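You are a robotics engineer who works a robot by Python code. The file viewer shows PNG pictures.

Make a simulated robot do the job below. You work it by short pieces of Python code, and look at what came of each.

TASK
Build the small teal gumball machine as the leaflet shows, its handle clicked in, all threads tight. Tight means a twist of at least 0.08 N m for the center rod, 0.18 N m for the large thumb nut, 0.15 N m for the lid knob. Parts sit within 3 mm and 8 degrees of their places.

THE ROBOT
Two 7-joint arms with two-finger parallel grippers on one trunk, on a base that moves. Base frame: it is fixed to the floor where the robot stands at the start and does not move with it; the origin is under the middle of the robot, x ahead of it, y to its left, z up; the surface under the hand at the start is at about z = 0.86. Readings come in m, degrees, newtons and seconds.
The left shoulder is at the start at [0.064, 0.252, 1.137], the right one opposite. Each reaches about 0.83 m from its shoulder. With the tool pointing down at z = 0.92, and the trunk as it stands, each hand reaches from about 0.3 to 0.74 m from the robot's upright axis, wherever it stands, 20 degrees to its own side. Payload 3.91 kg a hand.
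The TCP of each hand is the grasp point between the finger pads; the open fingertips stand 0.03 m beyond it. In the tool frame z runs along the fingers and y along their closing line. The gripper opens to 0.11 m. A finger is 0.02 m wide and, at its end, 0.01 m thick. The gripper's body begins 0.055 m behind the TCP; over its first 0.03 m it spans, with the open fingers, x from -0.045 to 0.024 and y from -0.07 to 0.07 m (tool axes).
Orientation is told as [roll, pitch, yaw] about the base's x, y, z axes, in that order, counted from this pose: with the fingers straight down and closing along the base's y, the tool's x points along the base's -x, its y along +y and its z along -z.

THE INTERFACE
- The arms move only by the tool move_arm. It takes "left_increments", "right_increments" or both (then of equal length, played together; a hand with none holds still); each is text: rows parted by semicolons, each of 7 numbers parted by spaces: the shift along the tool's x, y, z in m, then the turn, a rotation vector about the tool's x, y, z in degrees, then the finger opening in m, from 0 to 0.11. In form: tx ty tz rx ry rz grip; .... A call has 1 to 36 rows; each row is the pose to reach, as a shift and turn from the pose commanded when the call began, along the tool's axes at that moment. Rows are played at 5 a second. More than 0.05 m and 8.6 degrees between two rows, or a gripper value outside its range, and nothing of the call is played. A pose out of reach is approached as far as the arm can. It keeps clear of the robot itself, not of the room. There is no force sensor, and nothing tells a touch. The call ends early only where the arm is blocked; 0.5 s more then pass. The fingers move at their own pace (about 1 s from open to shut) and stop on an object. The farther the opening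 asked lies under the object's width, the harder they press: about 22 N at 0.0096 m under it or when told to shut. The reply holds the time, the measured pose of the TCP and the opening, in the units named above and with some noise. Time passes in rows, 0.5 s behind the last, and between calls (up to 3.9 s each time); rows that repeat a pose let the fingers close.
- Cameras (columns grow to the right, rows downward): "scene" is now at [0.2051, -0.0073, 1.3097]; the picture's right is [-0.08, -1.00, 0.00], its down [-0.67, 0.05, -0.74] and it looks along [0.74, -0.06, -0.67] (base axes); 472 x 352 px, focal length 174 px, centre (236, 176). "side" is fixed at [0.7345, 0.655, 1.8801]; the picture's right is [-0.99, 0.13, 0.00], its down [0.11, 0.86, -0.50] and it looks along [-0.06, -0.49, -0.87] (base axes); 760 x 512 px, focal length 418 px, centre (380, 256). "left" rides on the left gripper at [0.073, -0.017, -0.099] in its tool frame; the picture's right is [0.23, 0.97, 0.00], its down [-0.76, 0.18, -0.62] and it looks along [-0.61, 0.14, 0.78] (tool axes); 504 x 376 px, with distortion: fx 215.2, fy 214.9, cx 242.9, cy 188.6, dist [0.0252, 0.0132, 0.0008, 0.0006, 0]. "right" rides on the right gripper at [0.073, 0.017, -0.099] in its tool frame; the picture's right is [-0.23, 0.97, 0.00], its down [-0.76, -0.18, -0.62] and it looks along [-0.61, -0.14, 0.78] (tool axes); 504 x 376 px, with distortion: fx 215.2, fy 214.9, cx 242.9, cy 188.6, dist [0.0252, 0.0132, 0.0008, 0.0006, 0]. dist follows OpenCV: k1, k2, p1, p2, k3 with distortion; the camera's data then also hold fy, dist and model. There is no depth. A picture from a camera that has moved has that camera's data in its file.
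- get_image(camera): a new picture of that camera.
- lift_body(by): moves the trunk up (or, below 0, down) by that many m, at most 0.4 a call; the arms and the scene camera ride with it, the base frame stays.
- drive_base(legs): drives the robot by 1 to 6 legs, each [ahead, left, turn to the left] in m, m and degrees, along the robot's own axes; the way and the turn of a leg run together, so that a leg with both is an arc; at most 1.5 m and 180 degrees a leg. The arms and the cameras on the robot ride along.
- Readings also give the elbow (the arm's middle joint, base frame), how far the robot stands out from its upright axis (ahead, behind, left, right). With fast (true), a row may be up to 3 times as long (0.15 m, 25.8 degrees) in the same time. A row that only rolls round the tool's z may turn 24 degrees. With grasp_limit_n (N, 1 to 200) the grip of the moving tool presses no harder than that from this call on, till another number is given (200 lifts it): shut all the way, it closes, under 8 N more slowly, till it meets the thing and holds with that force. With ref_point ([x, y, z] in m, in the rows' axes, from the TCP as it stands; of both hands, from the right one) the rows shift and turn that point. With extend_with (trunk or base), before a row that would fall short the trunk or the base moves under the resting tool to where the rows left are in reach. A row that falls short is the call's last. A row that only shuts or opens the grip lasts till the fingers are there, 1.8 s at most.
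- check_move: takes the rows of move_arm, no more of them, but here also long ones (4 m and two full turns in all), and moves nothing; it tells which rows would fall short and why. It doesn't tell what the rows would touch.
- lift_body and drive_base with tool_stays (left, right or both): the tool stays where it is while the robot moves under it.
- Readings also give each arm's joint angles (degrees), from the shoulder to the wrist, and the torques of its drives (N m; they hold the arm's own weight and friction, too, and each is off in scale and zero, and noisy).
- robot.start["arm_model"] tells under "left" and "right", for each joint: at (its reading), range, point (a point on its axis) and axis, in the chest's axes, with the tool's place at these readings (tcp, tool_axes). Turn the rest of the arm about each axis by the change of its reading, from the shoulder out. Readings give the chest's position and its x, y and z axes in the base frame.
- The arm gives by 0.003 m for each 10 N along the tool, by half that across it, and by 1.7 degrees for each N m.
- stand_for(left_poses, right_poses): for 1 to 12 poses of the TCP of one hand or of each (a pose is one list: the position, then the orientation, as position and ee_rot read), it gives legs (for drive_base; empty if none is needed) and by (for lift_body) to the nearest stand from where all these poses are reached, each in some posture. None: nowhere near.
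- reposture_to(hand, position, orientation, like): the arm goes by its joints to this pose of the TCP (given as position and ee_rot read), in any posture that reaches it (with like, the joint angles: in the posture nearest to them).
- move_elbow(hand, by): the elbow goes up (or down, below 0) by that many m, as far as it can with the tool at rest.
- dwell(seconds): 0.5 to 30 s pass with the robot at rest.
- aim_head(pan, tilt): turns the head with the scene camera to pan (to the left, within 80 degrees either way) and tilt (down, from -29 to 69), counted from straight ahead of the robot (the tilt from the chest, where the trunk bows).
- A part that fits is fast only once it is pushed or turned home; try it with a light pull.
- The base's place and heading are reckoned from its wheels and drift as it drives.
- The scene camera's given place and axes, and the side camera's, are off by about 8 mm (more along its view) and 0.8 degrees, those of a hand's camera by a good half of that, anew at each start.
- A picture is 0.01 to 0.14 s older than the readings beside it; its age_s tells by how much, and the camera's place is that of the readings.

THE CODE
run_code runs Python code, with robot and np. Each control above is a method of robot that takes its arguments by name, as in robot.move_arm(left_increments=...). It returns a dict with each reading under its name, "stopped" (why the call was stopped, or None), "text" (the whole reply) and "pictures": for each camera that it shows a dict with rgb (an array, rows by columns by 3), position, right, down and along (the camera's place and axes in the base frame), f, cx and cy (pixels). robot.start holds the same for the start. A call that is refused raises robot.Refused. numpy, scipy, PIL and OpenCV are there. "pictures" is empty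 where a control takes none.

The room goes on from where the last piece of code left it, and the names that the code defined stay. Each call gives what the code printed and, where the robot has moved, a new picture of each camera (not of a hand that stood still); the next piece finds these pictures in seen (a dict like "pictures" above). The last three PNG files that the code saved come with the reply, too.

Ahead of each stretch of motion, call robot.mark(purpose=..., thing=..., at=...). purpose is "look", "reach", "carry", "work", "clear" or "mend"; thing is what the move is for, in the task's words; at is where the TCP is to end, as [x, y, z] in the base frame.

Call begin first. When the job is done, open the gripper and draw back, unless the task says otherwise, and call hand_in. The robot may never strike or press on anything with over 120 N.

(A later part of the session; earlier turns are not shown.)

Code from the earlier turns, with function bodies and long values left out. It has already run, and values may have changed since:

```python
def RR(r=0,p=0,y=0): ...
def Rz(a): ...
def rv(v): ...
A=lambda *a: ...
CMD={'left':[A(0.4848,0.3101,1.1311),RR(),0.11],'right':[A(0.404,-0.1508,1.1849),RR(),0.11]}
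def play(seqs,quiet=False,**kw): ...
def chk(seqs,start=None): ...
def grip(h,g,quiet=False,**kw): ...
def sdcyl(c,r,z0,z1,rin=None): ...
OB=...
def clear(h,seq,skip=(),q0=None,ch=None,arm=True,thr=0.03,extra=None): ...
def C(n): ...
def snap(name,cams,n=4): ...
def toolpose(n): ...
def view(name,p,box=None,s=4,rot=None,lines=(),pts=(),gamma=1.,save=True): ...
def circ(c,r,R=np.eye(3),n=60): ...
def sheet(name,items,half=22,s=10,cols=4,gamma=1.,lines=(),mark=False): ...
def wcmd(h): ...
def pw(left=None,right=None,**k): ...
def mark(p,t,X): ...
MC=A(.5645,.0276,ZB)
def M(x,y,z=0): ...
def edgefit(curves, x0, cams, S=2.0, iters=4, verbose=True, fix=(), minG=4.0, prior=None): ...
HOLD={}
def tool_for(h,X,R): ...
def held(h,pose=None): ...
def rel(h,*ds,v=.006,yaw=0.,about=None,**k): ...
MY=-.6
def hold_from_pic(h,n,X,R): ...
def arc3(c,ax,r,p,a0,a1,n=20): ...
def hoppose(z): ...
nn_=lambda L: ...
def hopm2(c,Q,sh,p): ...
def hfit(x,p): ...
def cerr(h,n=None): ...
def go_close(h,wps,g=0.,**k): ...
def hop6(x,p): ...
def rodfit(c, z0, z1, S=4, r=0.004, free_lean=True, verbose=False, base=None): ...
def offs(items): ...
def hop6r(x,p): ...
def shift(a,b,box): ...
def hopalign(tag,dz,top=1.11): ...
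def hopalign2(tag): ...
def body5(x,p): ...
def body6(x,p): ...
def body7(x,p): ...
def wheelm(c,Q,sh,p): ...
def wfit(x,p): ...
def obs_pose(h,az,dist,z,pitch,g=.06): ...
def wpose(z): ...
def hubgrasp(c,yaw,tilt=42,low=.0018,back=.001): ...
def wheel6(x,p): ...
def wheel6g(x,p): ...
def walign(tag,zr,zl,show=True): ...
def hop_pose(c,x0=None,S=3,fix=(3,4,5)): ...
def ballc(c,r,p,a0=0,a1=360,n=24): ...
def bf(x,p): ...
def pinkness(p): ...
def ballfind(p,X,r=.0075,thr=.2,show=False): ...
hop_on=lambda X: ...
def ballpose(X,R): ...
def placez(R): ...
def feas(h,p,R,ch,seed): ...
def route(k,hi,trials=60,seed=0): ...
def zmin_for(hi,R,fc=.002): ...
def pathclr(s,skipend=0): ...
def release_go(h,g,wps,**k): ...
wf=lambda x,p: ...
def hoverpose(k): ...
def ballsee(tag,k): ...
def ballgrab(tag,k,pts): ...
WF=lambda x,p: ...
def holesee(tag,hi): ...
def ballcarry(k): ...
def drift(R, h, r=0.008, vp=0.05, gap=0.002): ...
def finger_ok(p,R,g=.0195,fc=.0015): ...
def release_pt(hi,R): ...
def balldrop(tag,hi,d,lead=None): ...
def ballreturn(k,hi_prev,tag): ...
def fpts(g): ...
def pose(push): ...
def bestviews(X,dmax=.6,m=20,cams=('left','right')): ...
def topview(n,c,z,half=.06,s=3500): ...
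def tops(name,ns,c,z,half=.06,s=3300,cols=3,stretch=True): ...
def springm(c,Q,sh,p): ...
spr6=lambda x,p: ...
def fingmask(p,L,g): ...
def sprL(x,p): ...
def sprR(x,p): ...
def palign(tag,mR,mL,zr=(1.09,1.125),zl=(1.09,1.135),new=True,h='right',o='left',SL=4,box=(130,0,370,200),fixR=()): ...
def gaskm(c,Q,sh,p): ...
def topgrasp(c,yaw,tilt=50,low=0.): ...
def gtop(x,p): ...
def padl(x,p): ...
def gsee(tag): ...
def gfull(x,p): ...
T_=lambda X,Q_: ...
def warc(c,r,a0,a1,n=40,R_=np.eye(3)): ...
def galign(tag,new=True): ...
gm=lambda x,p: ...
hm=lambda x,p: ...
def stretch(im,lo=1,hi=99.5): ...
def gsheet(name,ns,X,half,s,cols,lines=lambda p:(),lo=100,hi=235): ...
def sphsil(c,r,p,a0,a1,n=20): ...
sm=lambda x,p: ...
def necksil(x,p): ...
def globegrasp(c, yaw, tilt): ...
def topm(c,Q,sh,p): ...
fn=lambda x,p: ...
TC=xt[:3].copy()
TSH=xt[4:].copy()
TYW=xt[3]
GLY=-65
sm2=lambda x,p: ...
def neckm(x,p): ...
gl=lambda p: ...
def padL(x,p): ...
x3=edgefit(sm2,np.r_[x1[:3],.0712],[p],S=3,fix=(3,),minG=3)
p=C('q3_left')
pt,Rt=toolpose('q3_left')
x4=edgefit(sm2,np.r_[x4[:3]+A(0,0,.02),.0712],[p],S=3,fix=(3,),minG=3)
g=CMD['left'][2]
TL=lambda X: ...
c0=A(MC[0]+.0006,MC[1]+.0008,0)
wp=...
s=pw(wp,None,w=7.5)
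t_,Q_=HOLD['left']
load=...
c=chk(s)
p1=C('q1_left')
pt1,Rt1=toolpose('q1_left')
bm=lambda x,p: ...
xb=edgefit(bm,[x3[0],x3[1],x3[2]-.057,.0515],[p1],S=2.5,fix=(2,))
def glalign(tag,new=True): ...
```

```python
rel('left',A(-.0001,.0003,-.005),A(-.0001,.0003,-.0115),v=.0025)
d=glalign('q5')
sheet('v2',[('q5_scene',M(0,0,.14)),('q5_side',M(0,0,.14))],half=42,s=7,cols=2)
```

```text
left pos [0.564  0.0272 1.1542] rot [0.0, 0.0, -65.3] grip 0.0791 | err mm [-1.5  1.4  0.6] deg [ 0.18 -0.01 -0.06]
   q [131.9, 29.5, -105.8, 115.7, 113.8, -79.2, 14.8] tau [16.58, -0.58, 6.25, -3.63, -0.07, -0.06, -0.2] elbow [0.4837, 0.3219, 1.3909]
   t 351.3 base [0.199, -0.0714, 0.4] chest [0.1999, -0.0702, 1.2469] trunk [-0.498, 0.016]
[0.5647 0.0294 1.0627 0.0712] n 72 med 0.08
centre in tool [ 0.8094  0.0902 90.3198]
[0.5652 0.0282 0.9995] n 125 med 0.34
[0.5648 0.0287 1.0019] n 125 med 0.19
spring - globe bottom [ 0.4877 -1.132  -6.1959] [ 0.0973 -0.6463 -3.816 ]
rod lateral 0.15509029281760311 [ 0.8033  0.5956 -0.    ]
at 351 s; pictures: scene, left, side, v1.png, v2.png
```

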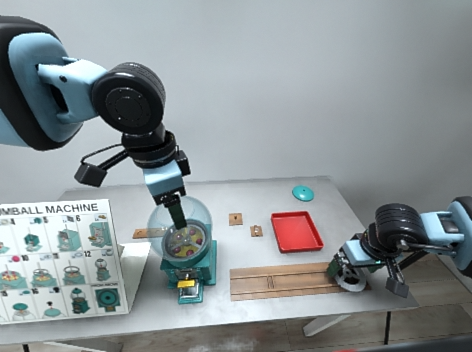

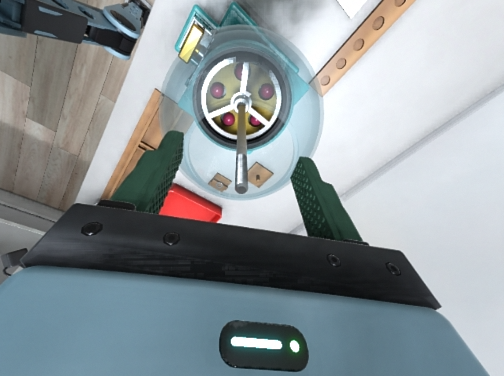

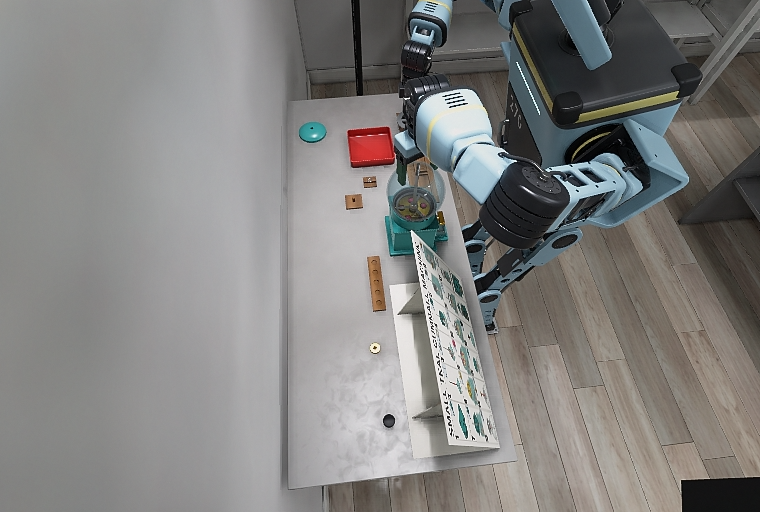

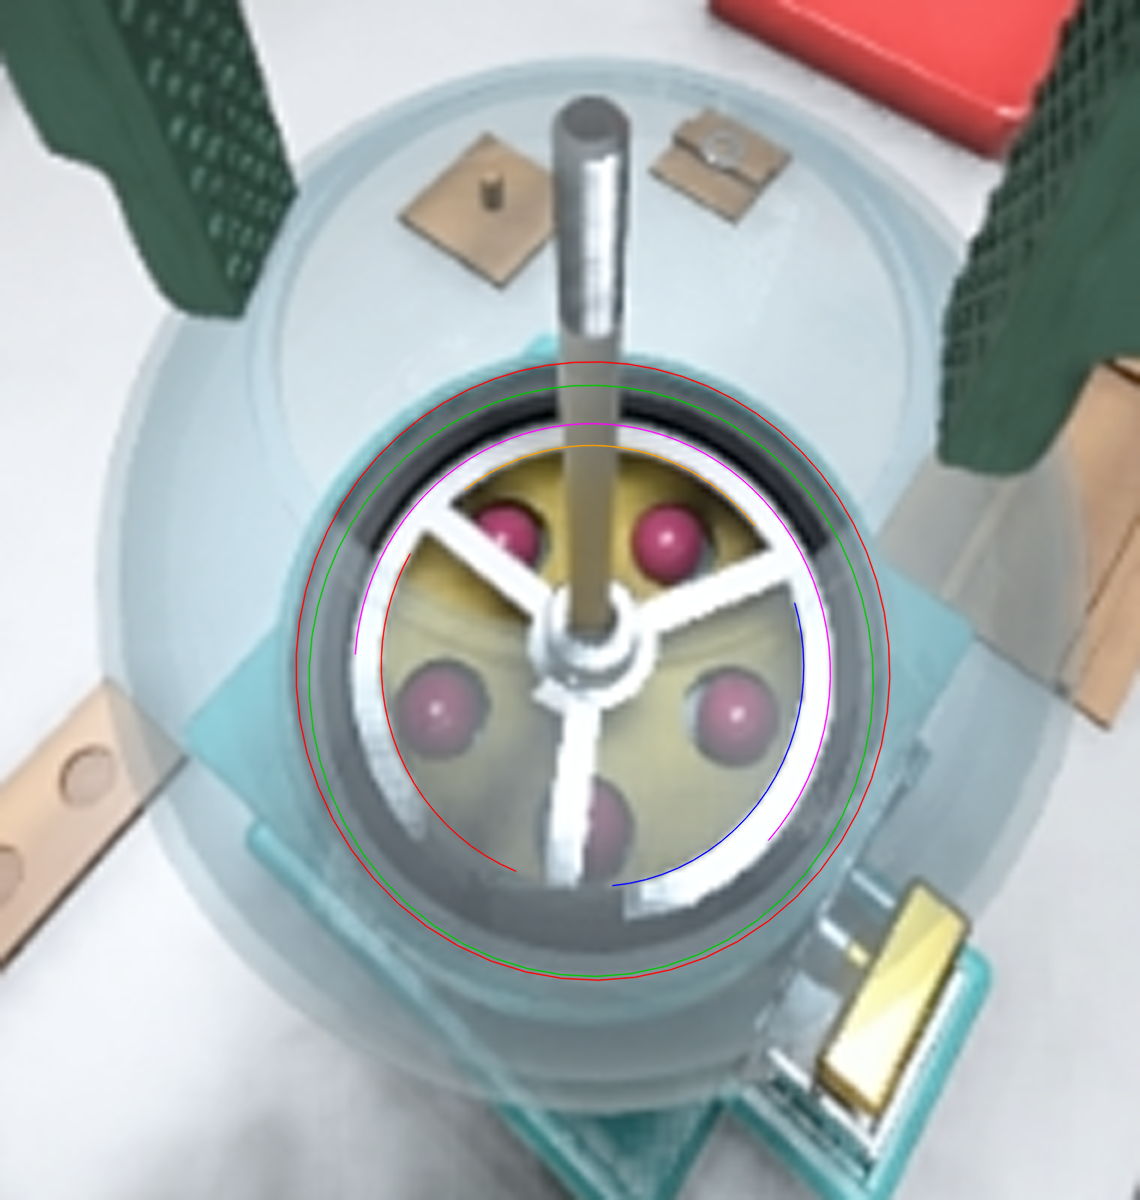

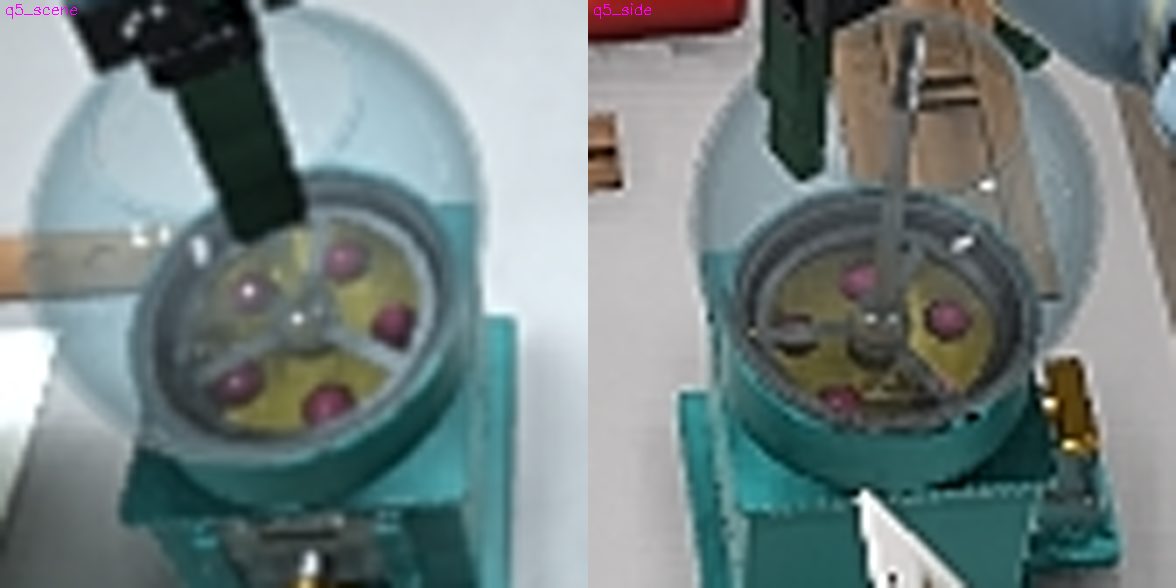

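```python
rel('left',A(.0001,-.0003,-.0026),v=.0013)
d=glalign('q6')
```

```text
left pos [0.564  0.0264 1.1504] rot [0.0, 0.0, -65.3] grip 0.0791 | err mm [-1.6  0.9 -0.6] deg [ 0.18 -0.01 -0.06]
   q [131.6, 29.4, -105.9, 115.6, 113.5, -79.0, 14.8] tau [16.4, -0.64, 6.12, -3.46, 0.13, -0.17, -0.18] elbow [0.4853, 0.323, 1.3889]
   t 352.6 base [0.199, -0.0714, 0.4] chest [0.1999, -0.0703, 1.247] trunk [-0.498, 0.016]
[0.5651 0.0291 1.0608 0.0712] n 73 med 0.09
centre in tool [ 0.8258  0.0963 90.2722]
[0.5654 0.0283 0.9995] n 126 med 0.42
[0.565  0.0289 1.002 ] n 126 med 0.19
spring - globe bottom [ 0.2731 -0.795  -4.342 ] [-0.1113 -0.1749 -1.8195]
rod lateral 0.24737334309976686 [ 0.8061  0.5918 -0.    ]
at 353 s; pictures: scene, side, v1.png
```

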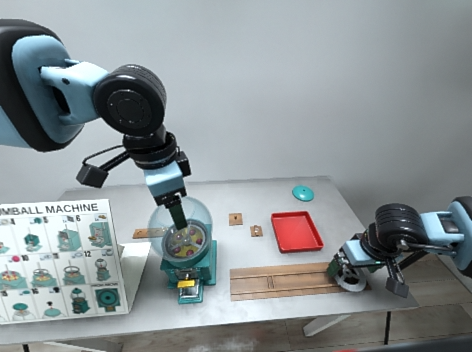

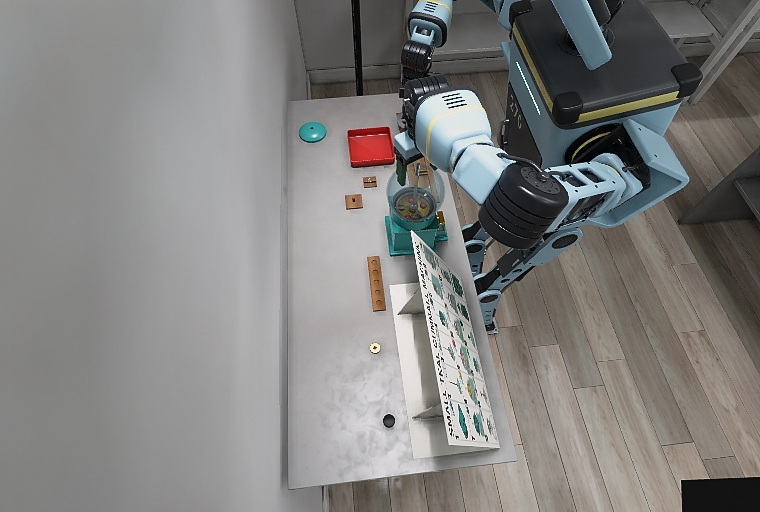

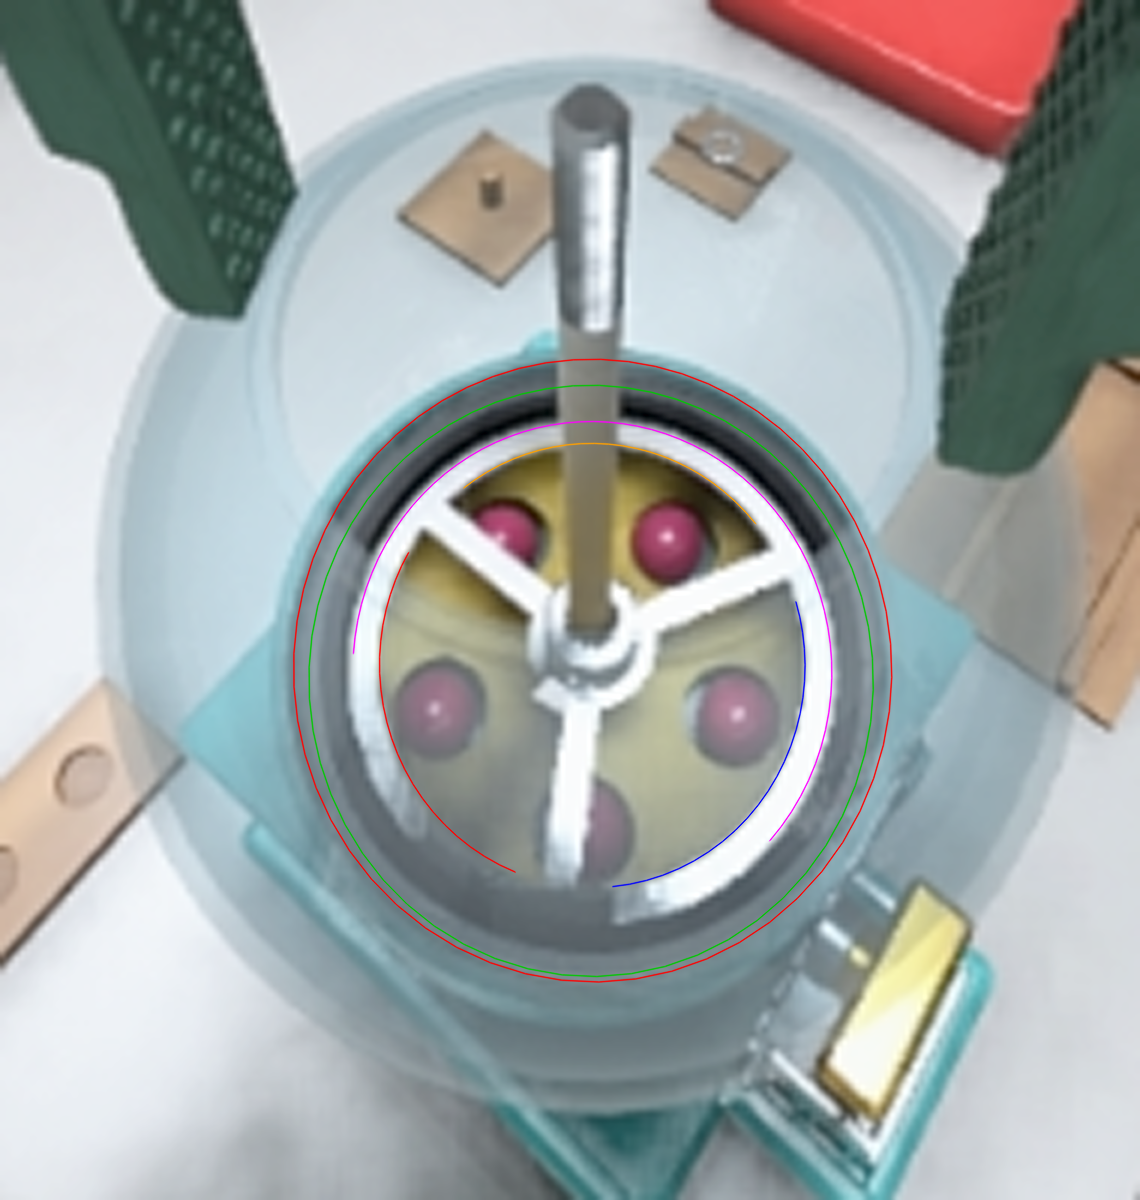

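```python
pl,Rl=wcmd('left'); OB['globe']=lambda X:np.minimum(np.maximum(np.linalg.norm(X-A(MC[0],MC[1],1.061),axis=1)-.0712,X[:,2]-1.124),sdcyl(MC[:2],.04,1.11,1.124)(X))
OBS=(A(.5571,.1804,1.245),RR(0,-42,-80))
mark('clear','glass globe',OBS[0])
grip('left',.094,quiet=True); d=glalign('q7')
s=pw([(pl+A(0,.004,.03),Rl,.1,.015),(pl+A(-.008,.07,.08),RR(0,-20,-73),.1,.03),OBS+(.1,.03)],None,w=7.5); clear('left',s['left'],thr=.05); c=chk(s); print(c); assert 'every row' in c
play(s)
snap('q8',['left','scene','side'],n=6); p=C('q8_left')
view('v2',p,(150,0,320,190),s=6,rot=True,lines=[sphsil(A(MC[0]+.001,MC[1]+.002,1.061),.0712,p,0,360,80),circ(A(MC[0]+.001,MC[1]+.002,1.124),.04)])
```

```text
[0.5652 0.0291 1.0608 0.0712] n 79 med 0.08
centre in tool [ 0.8546  0.0576 90.3203]
[0.5653 0.0282 0.9995] n 127 med 0.45
[0.5649 0.029  1.0023] n 127 med 0.19
spring - globe bottom [ 0.1343 -0.8308 -4.2929] [-0.2396 -0.0934 -1.5315]
rod lateral 0.20017760341200844 [ 0.8067  0.591  -0.    ]
left 10 rows; near: {'finger-globe': (7, 0), 'finger-rod': (41, 3)} q [128.  76. -92. 121. 130. -71. -33.]
every row is in reach
left pos [0.5574 0.1801 1.2444] rot [-0.2, -42.4, -80.3] grip 0.0994 | err mm [ 0.4  2.3 -0.6] deg [-0.42  0.08 -0.39]
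   q [123.8, 76.4, -89.3, 120.8, 130.1, -71.0, -34.0] tau [11.68, -4.44, 6.15, -1.91, 0.3, 0.59, -0.12] elbow [0.3144, 0.4967, 1.2851]
   t 355.6 base [0.199, -0.0715, 0.4] chest [0.1978, -0.0709, 1.2494] trunk [-0.498, 0.016]
at 356 s; pictures: scene, left, side, v1.png, v2.png
```

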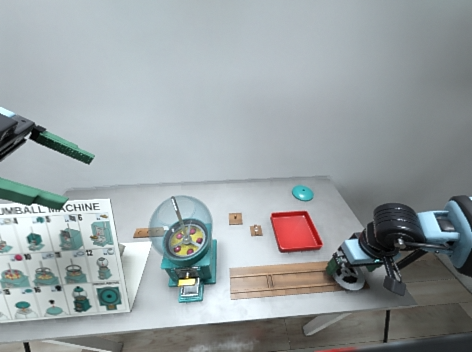

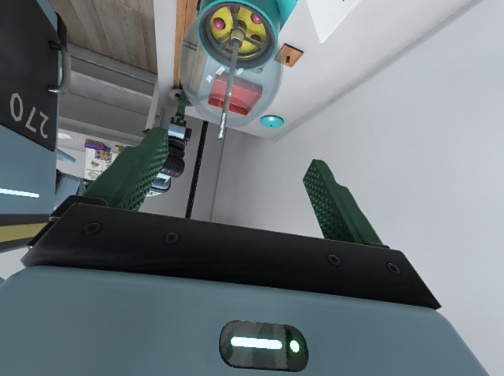

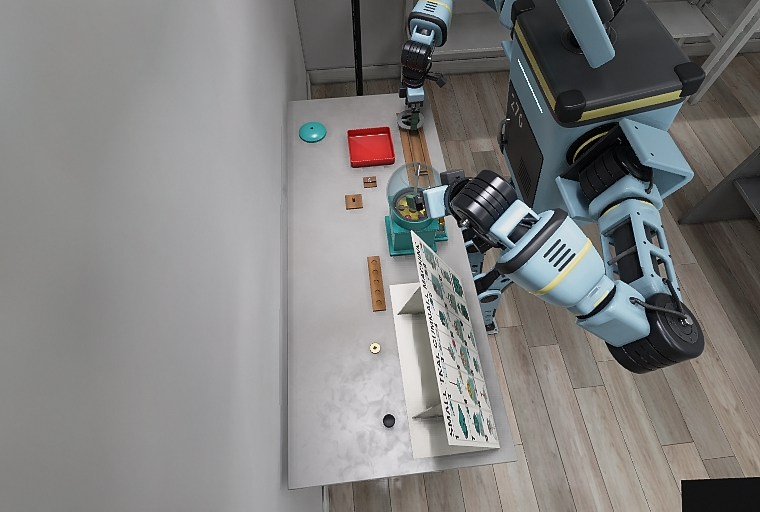

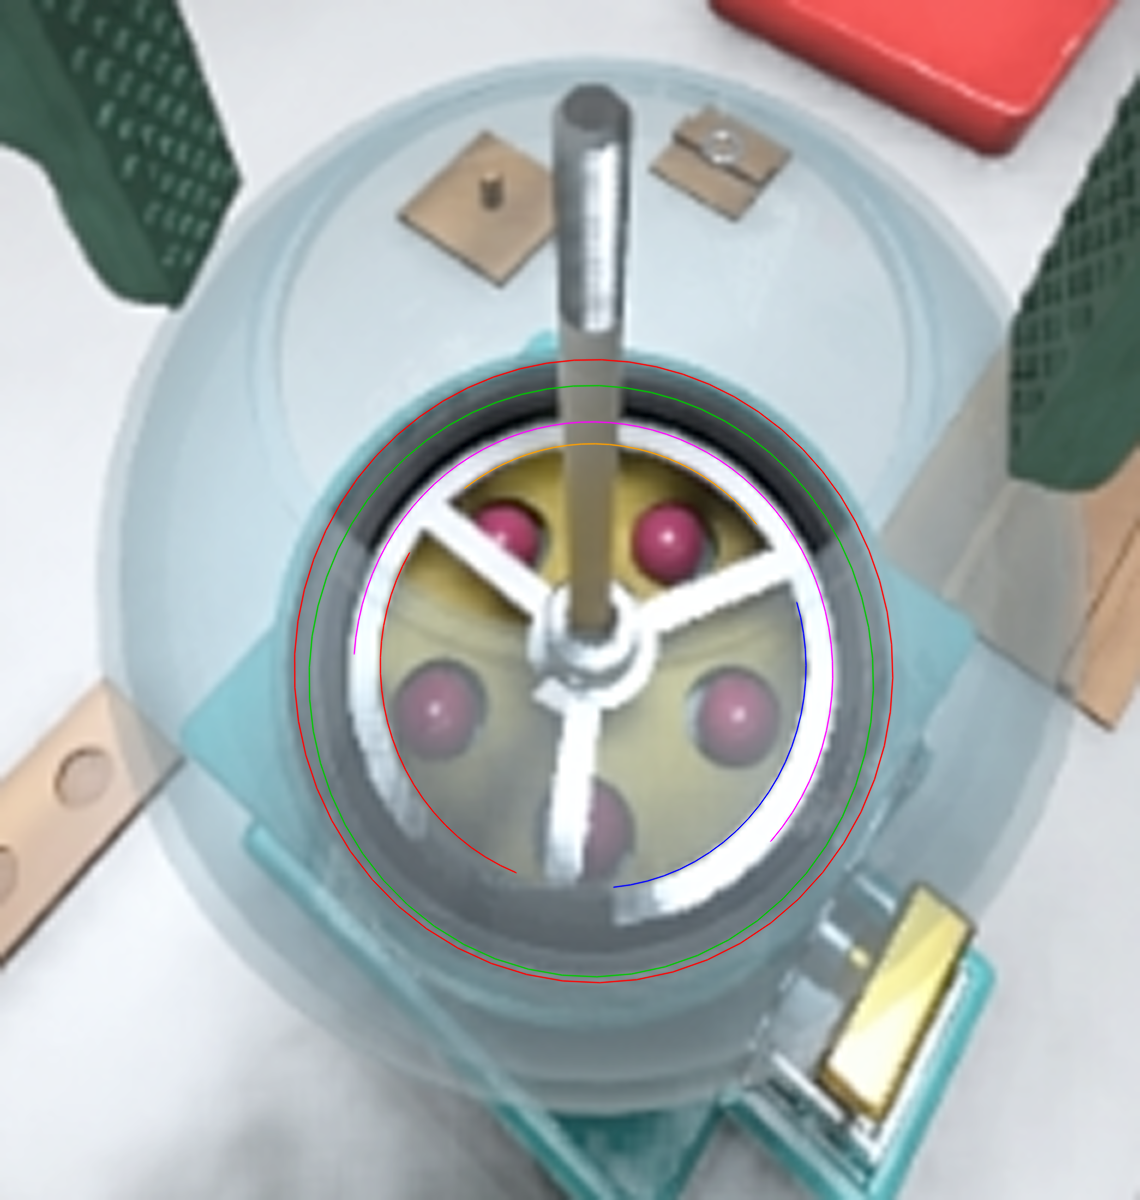

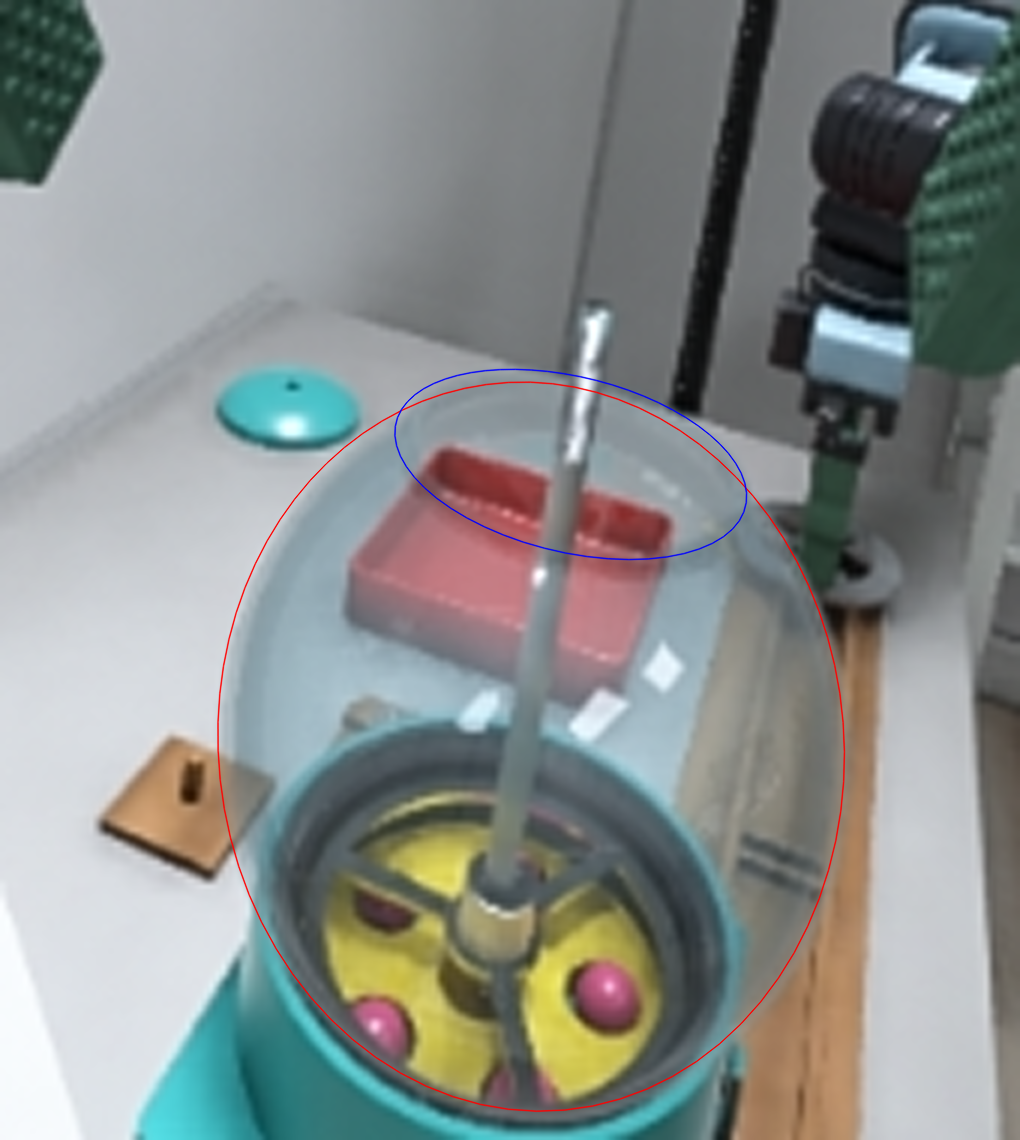

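```python
snap('t0',['right'],n=6); p=C('t0_right'); pt,Rt=toolpose('t0_right')
top6=lambda x,p:topm(x[:3],rv([x[4],x[5],0])@Rz(x[3]),TSH,p)
x0=np.r_[TC,TYW,0,0]; xt=edgefit(top6,x0,[p],S=3,fix=(2,4,5)); xt=edgefit(top6,xt,[p],S=1.3,fix=(4,5))
xf=edgefit(lambda x,p:topm(x[:3],Rz(x[3]),x[4:],p),np.r_[xt[:2],.8807,xt[3],TSH],[p],S=1.3,fix=(2,))
print(pt,wcmd('right')[0]); view('v1',p,(160,50,330,210),s=7,rot=True,lines=top6(xt,p),gamma=.8)
```

```text
[ 0.4971 -0.4124  0.8807 -0.4536  0.      0.    ] n 193 med 0.29
[ 0.4974 -0.4124  0.8797 -0.4547  0.      0.    ] n 193 med 0.17
[ 0.497  -0.4123  0.8807 -0.4857  0.0457  0.0305  0.012   0.0046  0.0042] n 193 med 0.07
[ 0.4963 -0.4122  0.9229] [ 0.4974 -0.4131  0.926 ]
at 356 s; pictures: v1.png
```

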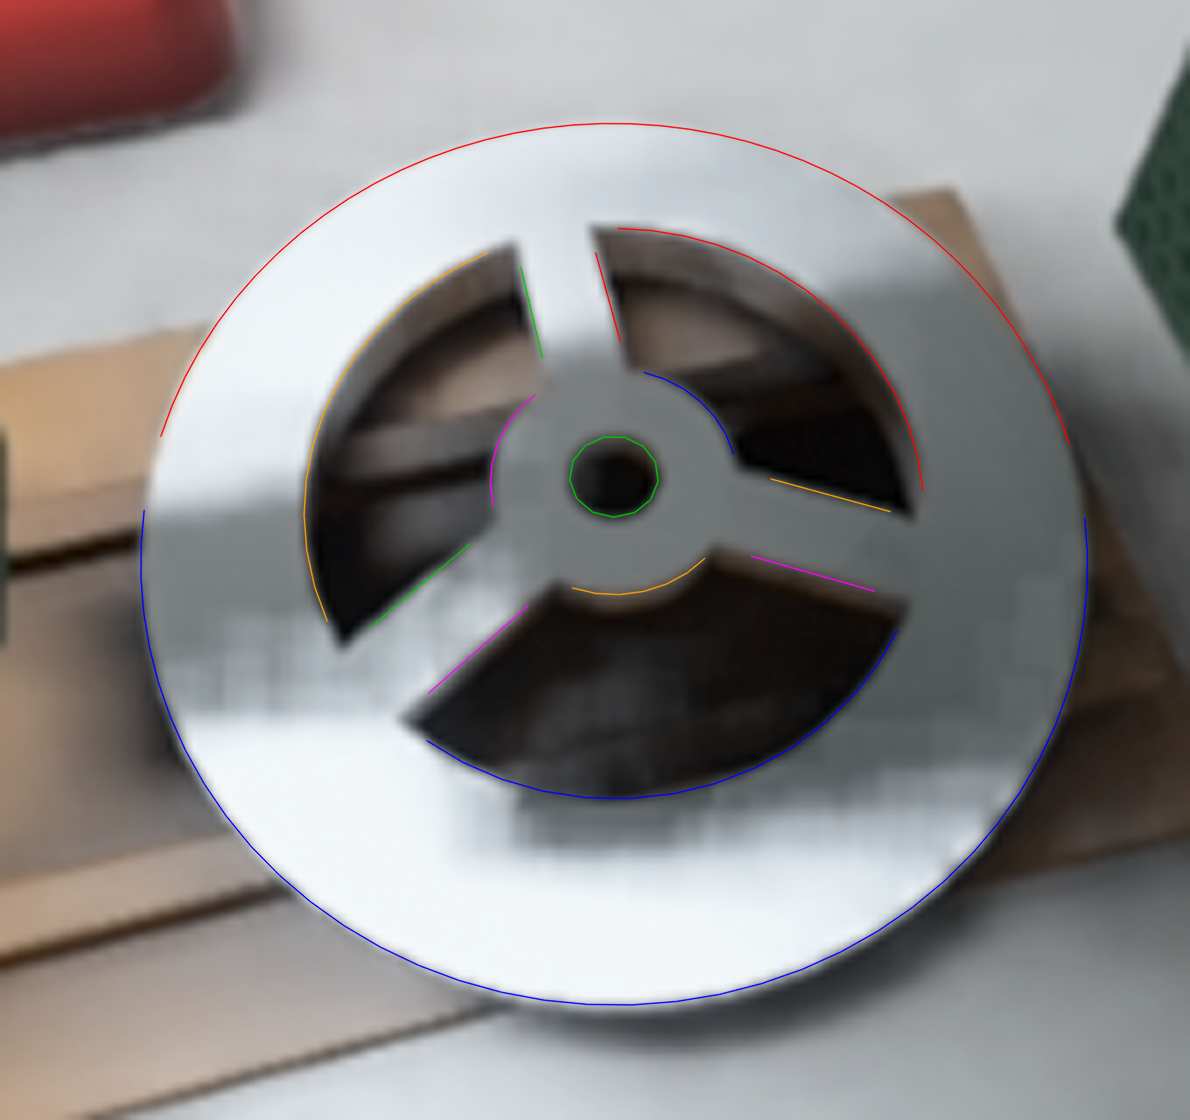

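```python
TSH=xf[4:].copy(); pc,Rc=wcmd('right'); d=A(xt[0]-pt[0],xt[1]-pt[1],xt[2]+.0004-.0062+.0293-pt[2]); print(d*1e3)
mark('reach','top ring',pc+d)
go_close('right',[(pc+A(d[0],d[1],-.009),Rc,.104,.008),(pc+d,Rc,.102,.006)],g=.082)
snap('t1',['right'],n=6); p=C('t1_right')
x2=edgefit(top6,np.r_[xt[:2],.8807,xt[3],0,0],[p],S=3,fix=(4,5),verbose=False); x2=edgefit(top6,x2,[p],S=1.3); pt,Rt=toolpose('t1_right'); print(Rt.T@(x2[:3]-pt)*1e3)
view('v1',p,(150,60,340,220),s=6,rot=True,lines=top6(x2,p),gamma=.8)
```

```text
[  1.1854  -0.2686 -19.7146]
right pos [ 0.4964 -0.4151  0.905 ] rot [0.0, 0.0, -0.3] grip 0.0911 | err mm [-1.6  0.8 -1.3] deg [ 0.    0.   -0.26]
   q [102.2, 74.6, -123.2, 129.0, -111.2, 65.5, -120.5] tau [8.15, -1.22, 6.41, 2.28, -0.06, -0.06, 0.08] elbow [0.3316, -0.6352, 1.2324]
   t 357.4 base [0.199, -0.0714, 0.4] chest [0.1976, -0.0709, 1.2494] trunk [-0.498, 0.016]
[ 0.4951 -0.4132  0.8826 -0.3335  0.1287  0.165 ] n 194 med 0.1
[ 0.3813  0.0217 22.6597]
at 357 s; pictures: scene, right, side, v1.png
```

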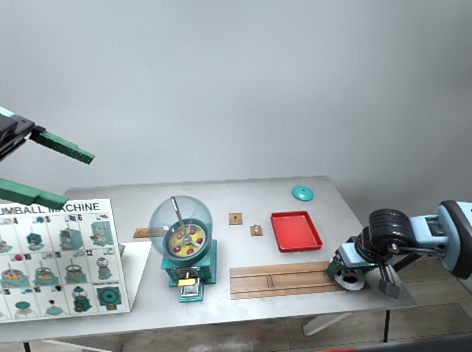

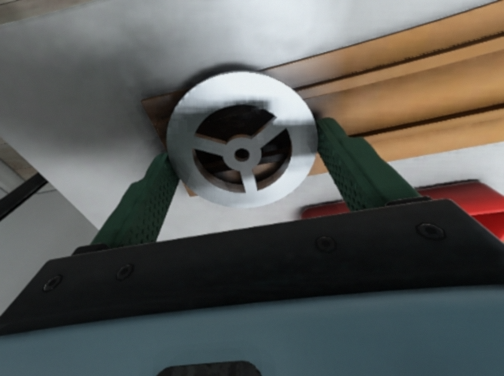

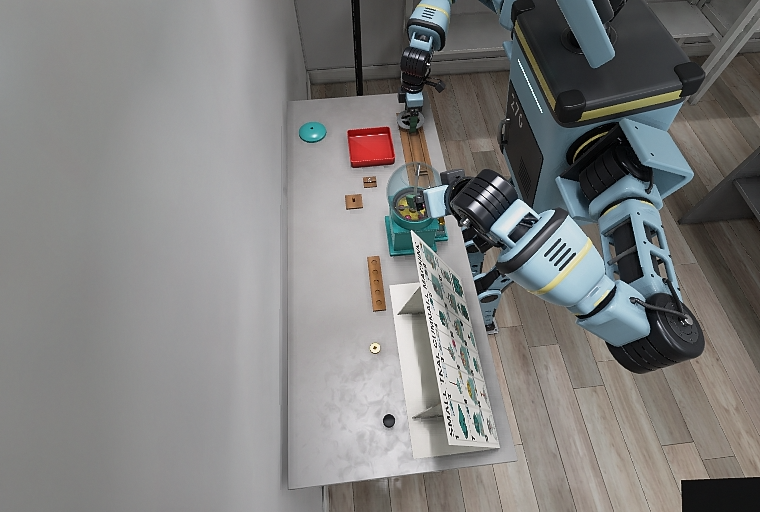

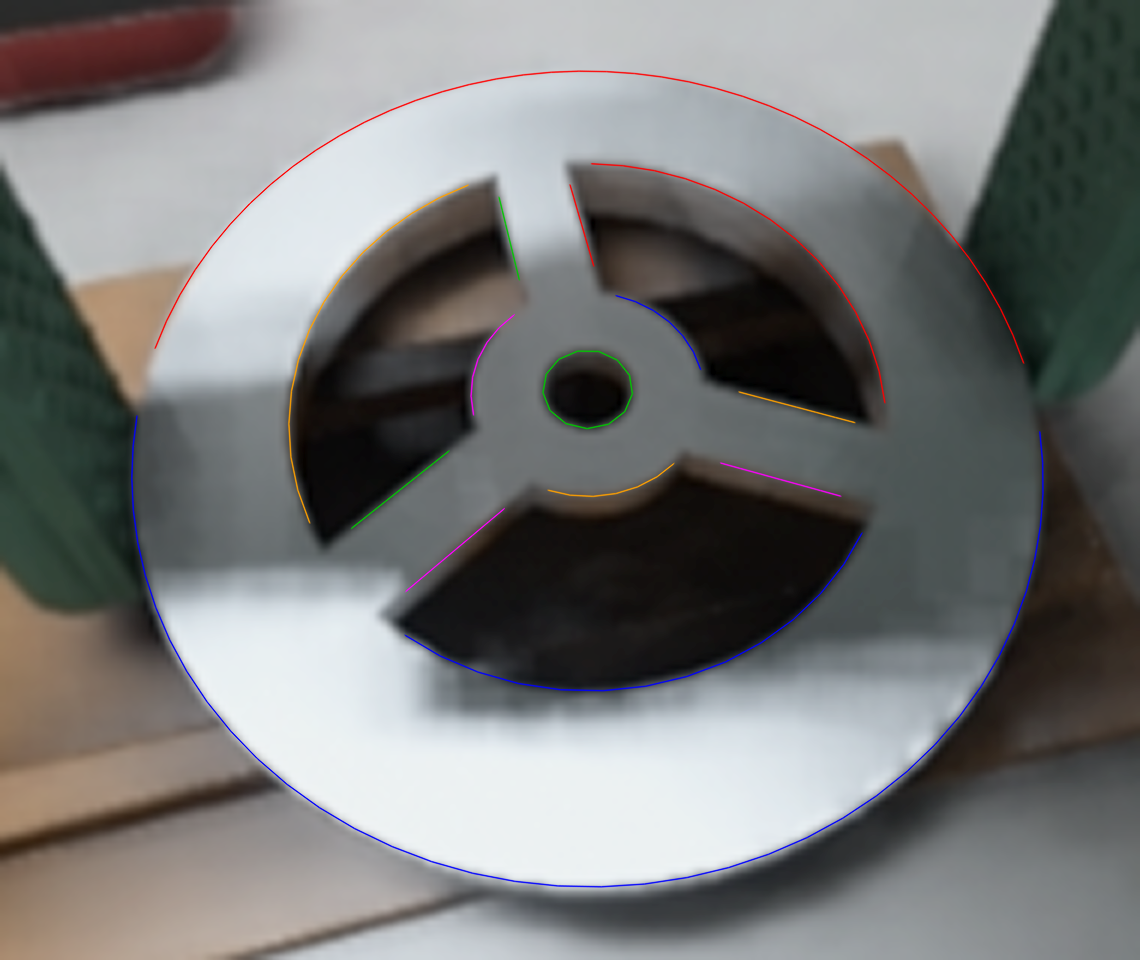

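```python
hold_from_pic('right','t1_right',x2[:3],Rz(x2[3])); g=CMD['right'][2]; pc,Rc=wcmd('right')
c0=A(MC[0]+.001,MC[1]+.0002,0); T_=lambda X:tool_for('right',X,Rz(MY))
wp=[(pc+A(0,0,.03),Rc,g,.015),T_(A(.53,-.27,1.07))+(g,.04),T_(A(.56,-.07,1.19))+(g,.04),T_(c0+A(0,-.004,1.188))+(g,.02),T_(c0+A(0,0,1.171))+(g,.008)]
s=pw(None,wp,w=7.5); t_,Q_=HOLD['right']; load=np.r_[circ(t_-Q_[:,2]*.005,.046,Q_,60),circ(t_-Q_[:,2]*.011,.034,Q_,60),circ(t_-Q_[:,2]*.005,.012,Q_,20)]
clear('right',[(a,b,.092) for a,b,c in s['right']],skip=('table','topring'),thr=.03,extra=load); c=chk(s); print(c); assert 'every row' in c
mark('carry','top ring',T_(c0+A(0,0,1.129))[0]); play(s)
snap('t2',['right','left'],n=6)
view('v1','t2_right',(150,40,340,220),s=6,rot=True,gamma=.8); view('v2','t2_left',(150,70,300,190),s=7,rot=True)
```

```text
right 23 rows; near: {'load-board': (6, 0), 'load-rod': (10, 22), 'finger-board': (10, 0), 'finger-rod': (23, 16), 'load-tray': (28, 0)} q [126.  -2. -94.  85. -64.  87. -93.]
every row is in reach
right pos [0.5683 0.0255 1.1926] rot [-0.1, 0.1, -0.7] grip 0.091 | err mm [ 2.1 -0.1 -1.1] deg [-0.01 -0.04 -0.17]
   q [127.0, -2.3, -94.8, 85.3, -63.7, 87.0, -93.3] tau [14.95, 2.86, 8.36, -3.08, -0.04, -0.08, 0.01] elbow [0.5179, -0.2788, 1.3854]
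   t 362.3 base [0.199, -0.0714, 0.4] chest [0.1976, -0.0707, 1.2477] trunk [-0.498, 0.016]
at 362 s; pictures: scene, right, side, v1.png, v2.png
```

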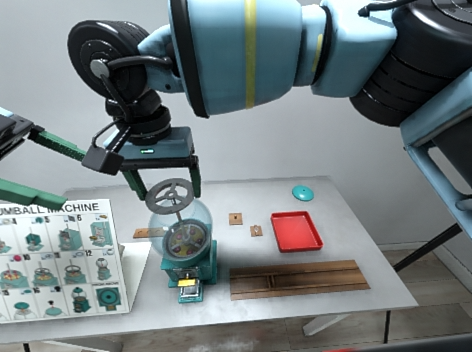

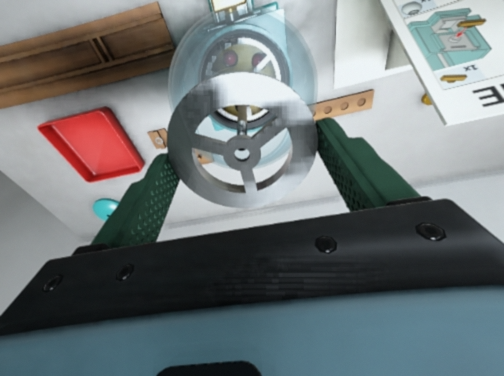

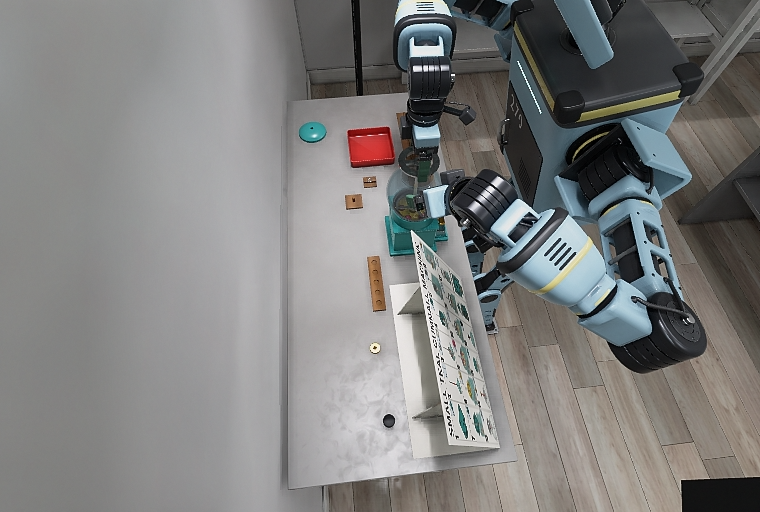

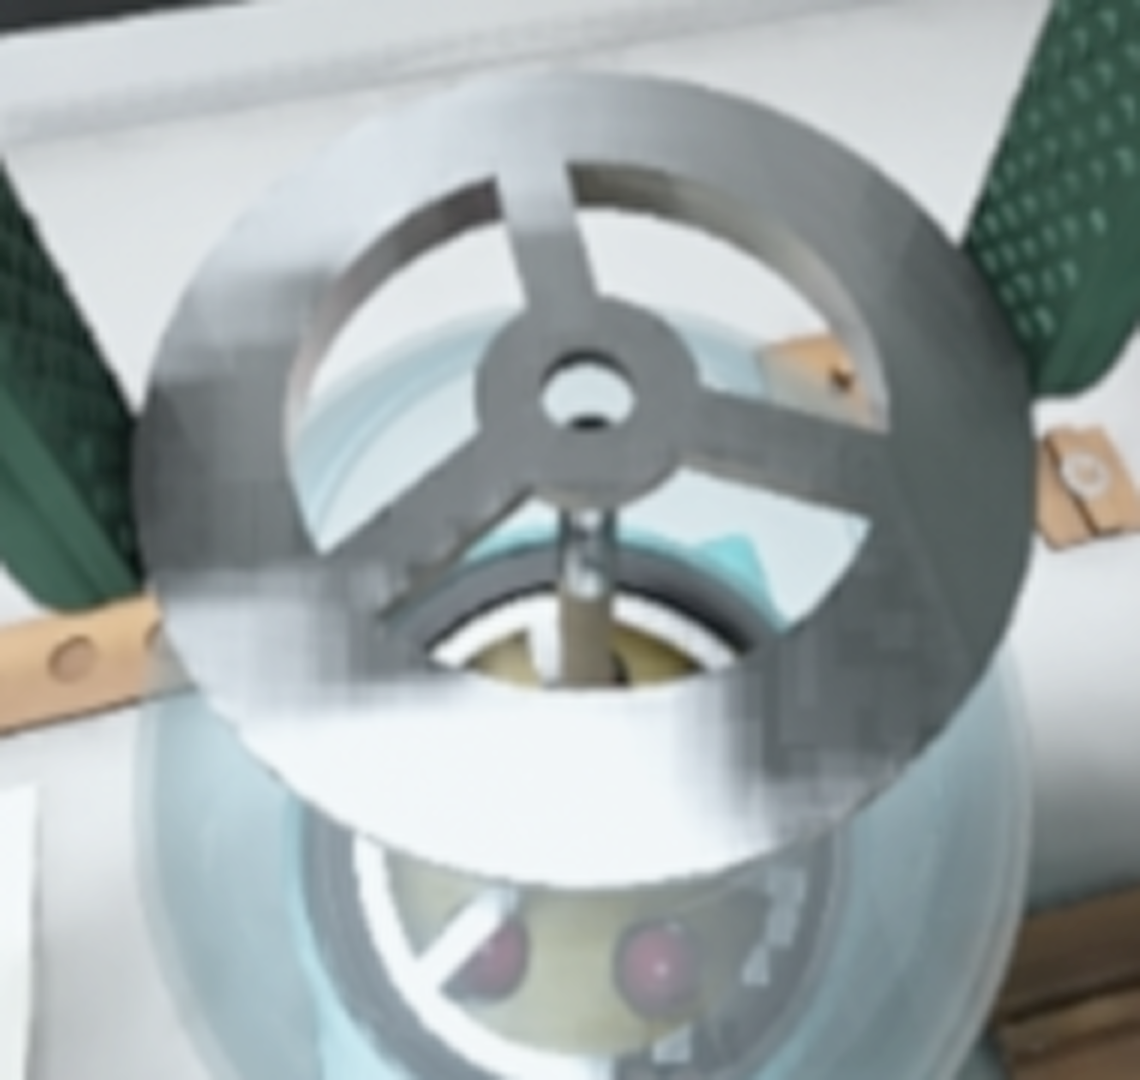

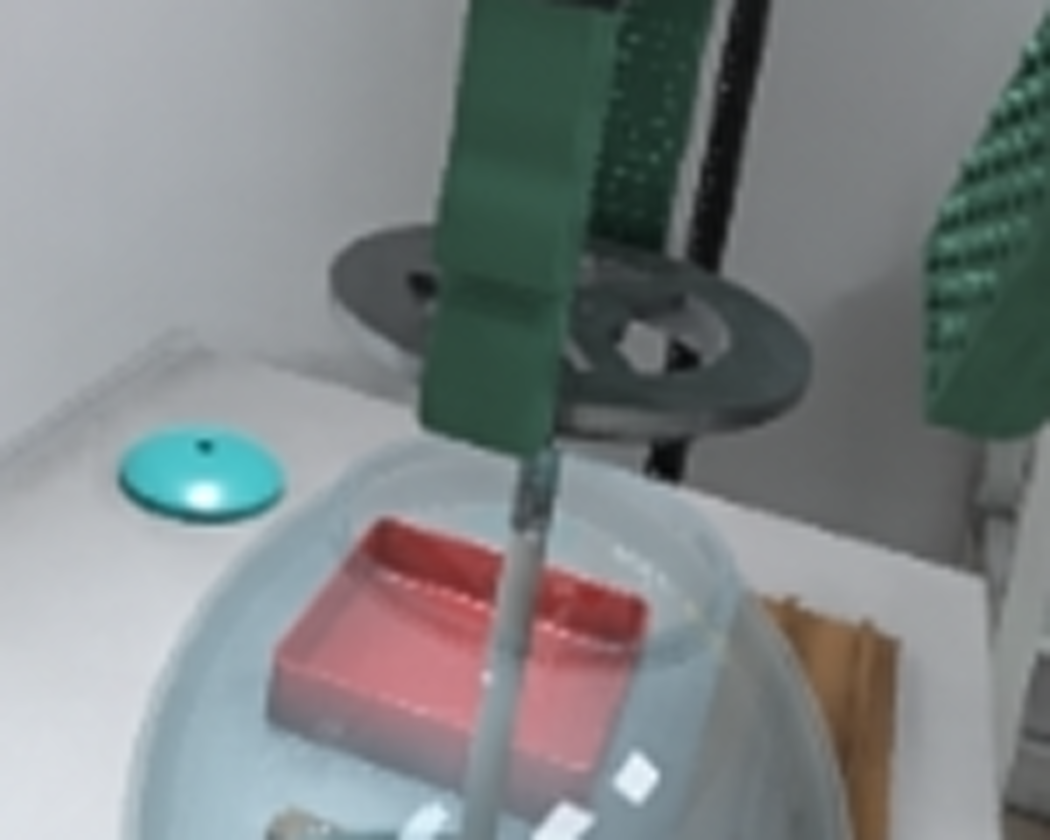

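```python
def topL(x,p):
    c=x[:3]; ax=rv([x[4],x[5],0])[:,2]; ar=lambda cc_,r,a0,a1,n=24:arc3(cc_,ax,r,p,a0,a1,n)
    return [ar(c,TSH[0],45,135,30),ar(c,TSH[0],-135,-45,30)]
d,xR,xL=palign('t2',top6,topL,zr=(1.085,1.118),zl=(1.085,1.118),new=False,box=(150,40,340,220),SL=3)
```

```text
pred [ 0.5656  0.0272  1.1696 -0.9256 -0.1805 -0.0586]
[ 0.5659  0.0272  1.1688 -0.8387 -0.1678 -0.5119] n 166 med 0.21
[ 0.5653  0.03    1.1701 -0.8387 -0.1678 -0.5119] n 55 med 0.14
[-0.001   0.      0.0039] n 73 med 0.06
[0.001  0.     0.0041] n 78 med 0.17
lateral mm [-0.48  0.42] dirs [[0.25, 0.97], [0.99, 0.17]]
shift [ 0.5316 -0.6356  0.    ]
at 362 s; pictures: v1.png, v2.png
```

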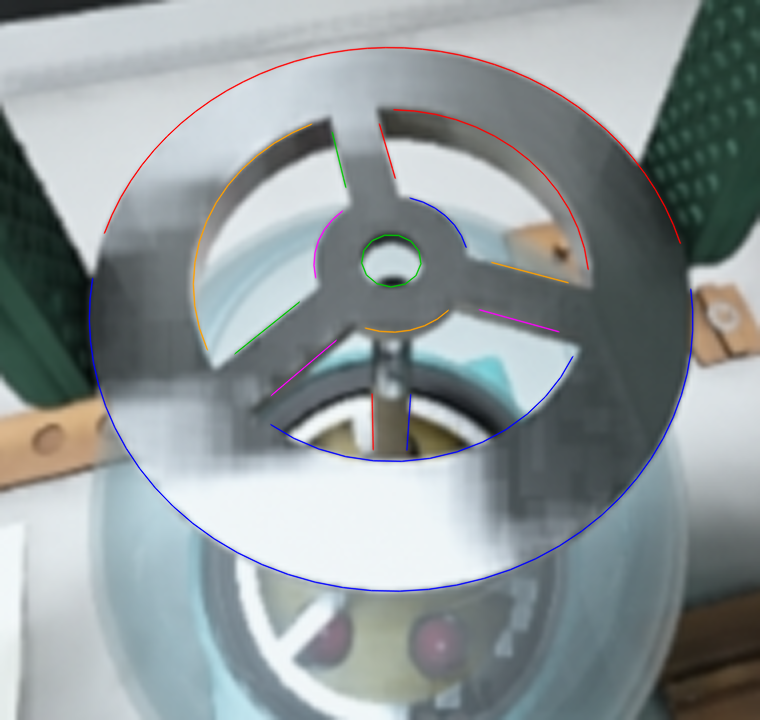

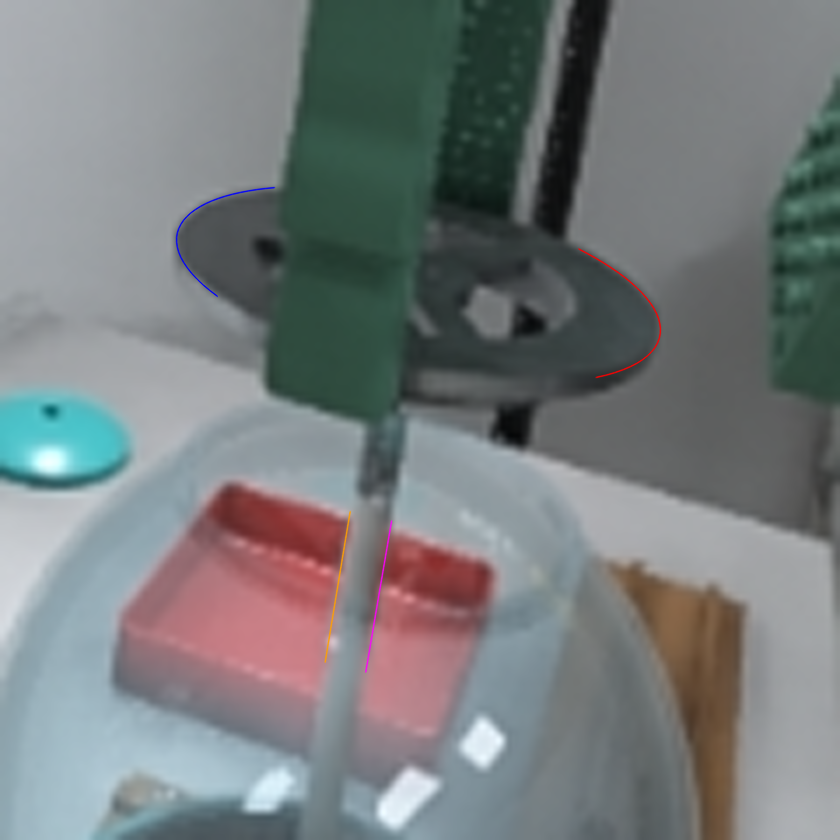

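```python
rel('right',A(d[0],d[1],-.003),A(d[0],d[1],-.016),v=.003)
d,xR,xL=palign('t3',top6,topL,zr=(1.075,1.11),zl=(1.08,1.112),box=(150,40,340,220),SL=3)
```

```text
right pos [0.5677 0.0266 1.1771] rot [-0.1, 0.1, -0.7] grip 0.091 | err mm [ 1.   1.6 -0.6] deg [-0.01 -0.04 -0.17]
   q [125.7, -2.3, -95.7, 86.3, -65.0, 85.6, -92.7] tau [14.65, 3.12, 8.13, -2.67, -0.08, -0.21, 0.04] elbow [0.5212, -0.275, 1.3749]
   t 364.2 base [0.199, -0.0714, 0.4] chest [0.1975, -0.0707, 1.2478] trunk [-0.498, 0.016]
pred [ 0.5657  0.0281  1.1532 -0.8869 -0.1633  0.0649]
[ 0.5659  0.0282  1.1525 -1.1182 -0.1394 -0.2099] n 167 med 0.19
[ 0.5661  0.0298  1.1539 -1.1182 -0.1394 -0.2099] n 53 med 0.07
[-0.0008  0.      0.0038] n 79 med 0.1
[0.0011 0.     0.0041] n 79 med 0.16
lateral mm [-1.22 -0.22] dirs [[0.26, 0.96], [0.99, 0.17]]
shift [-0.0088 -1.2668  0.    ]
at 364 s; pictures: scene, right, side, v1.png, v2.png
```

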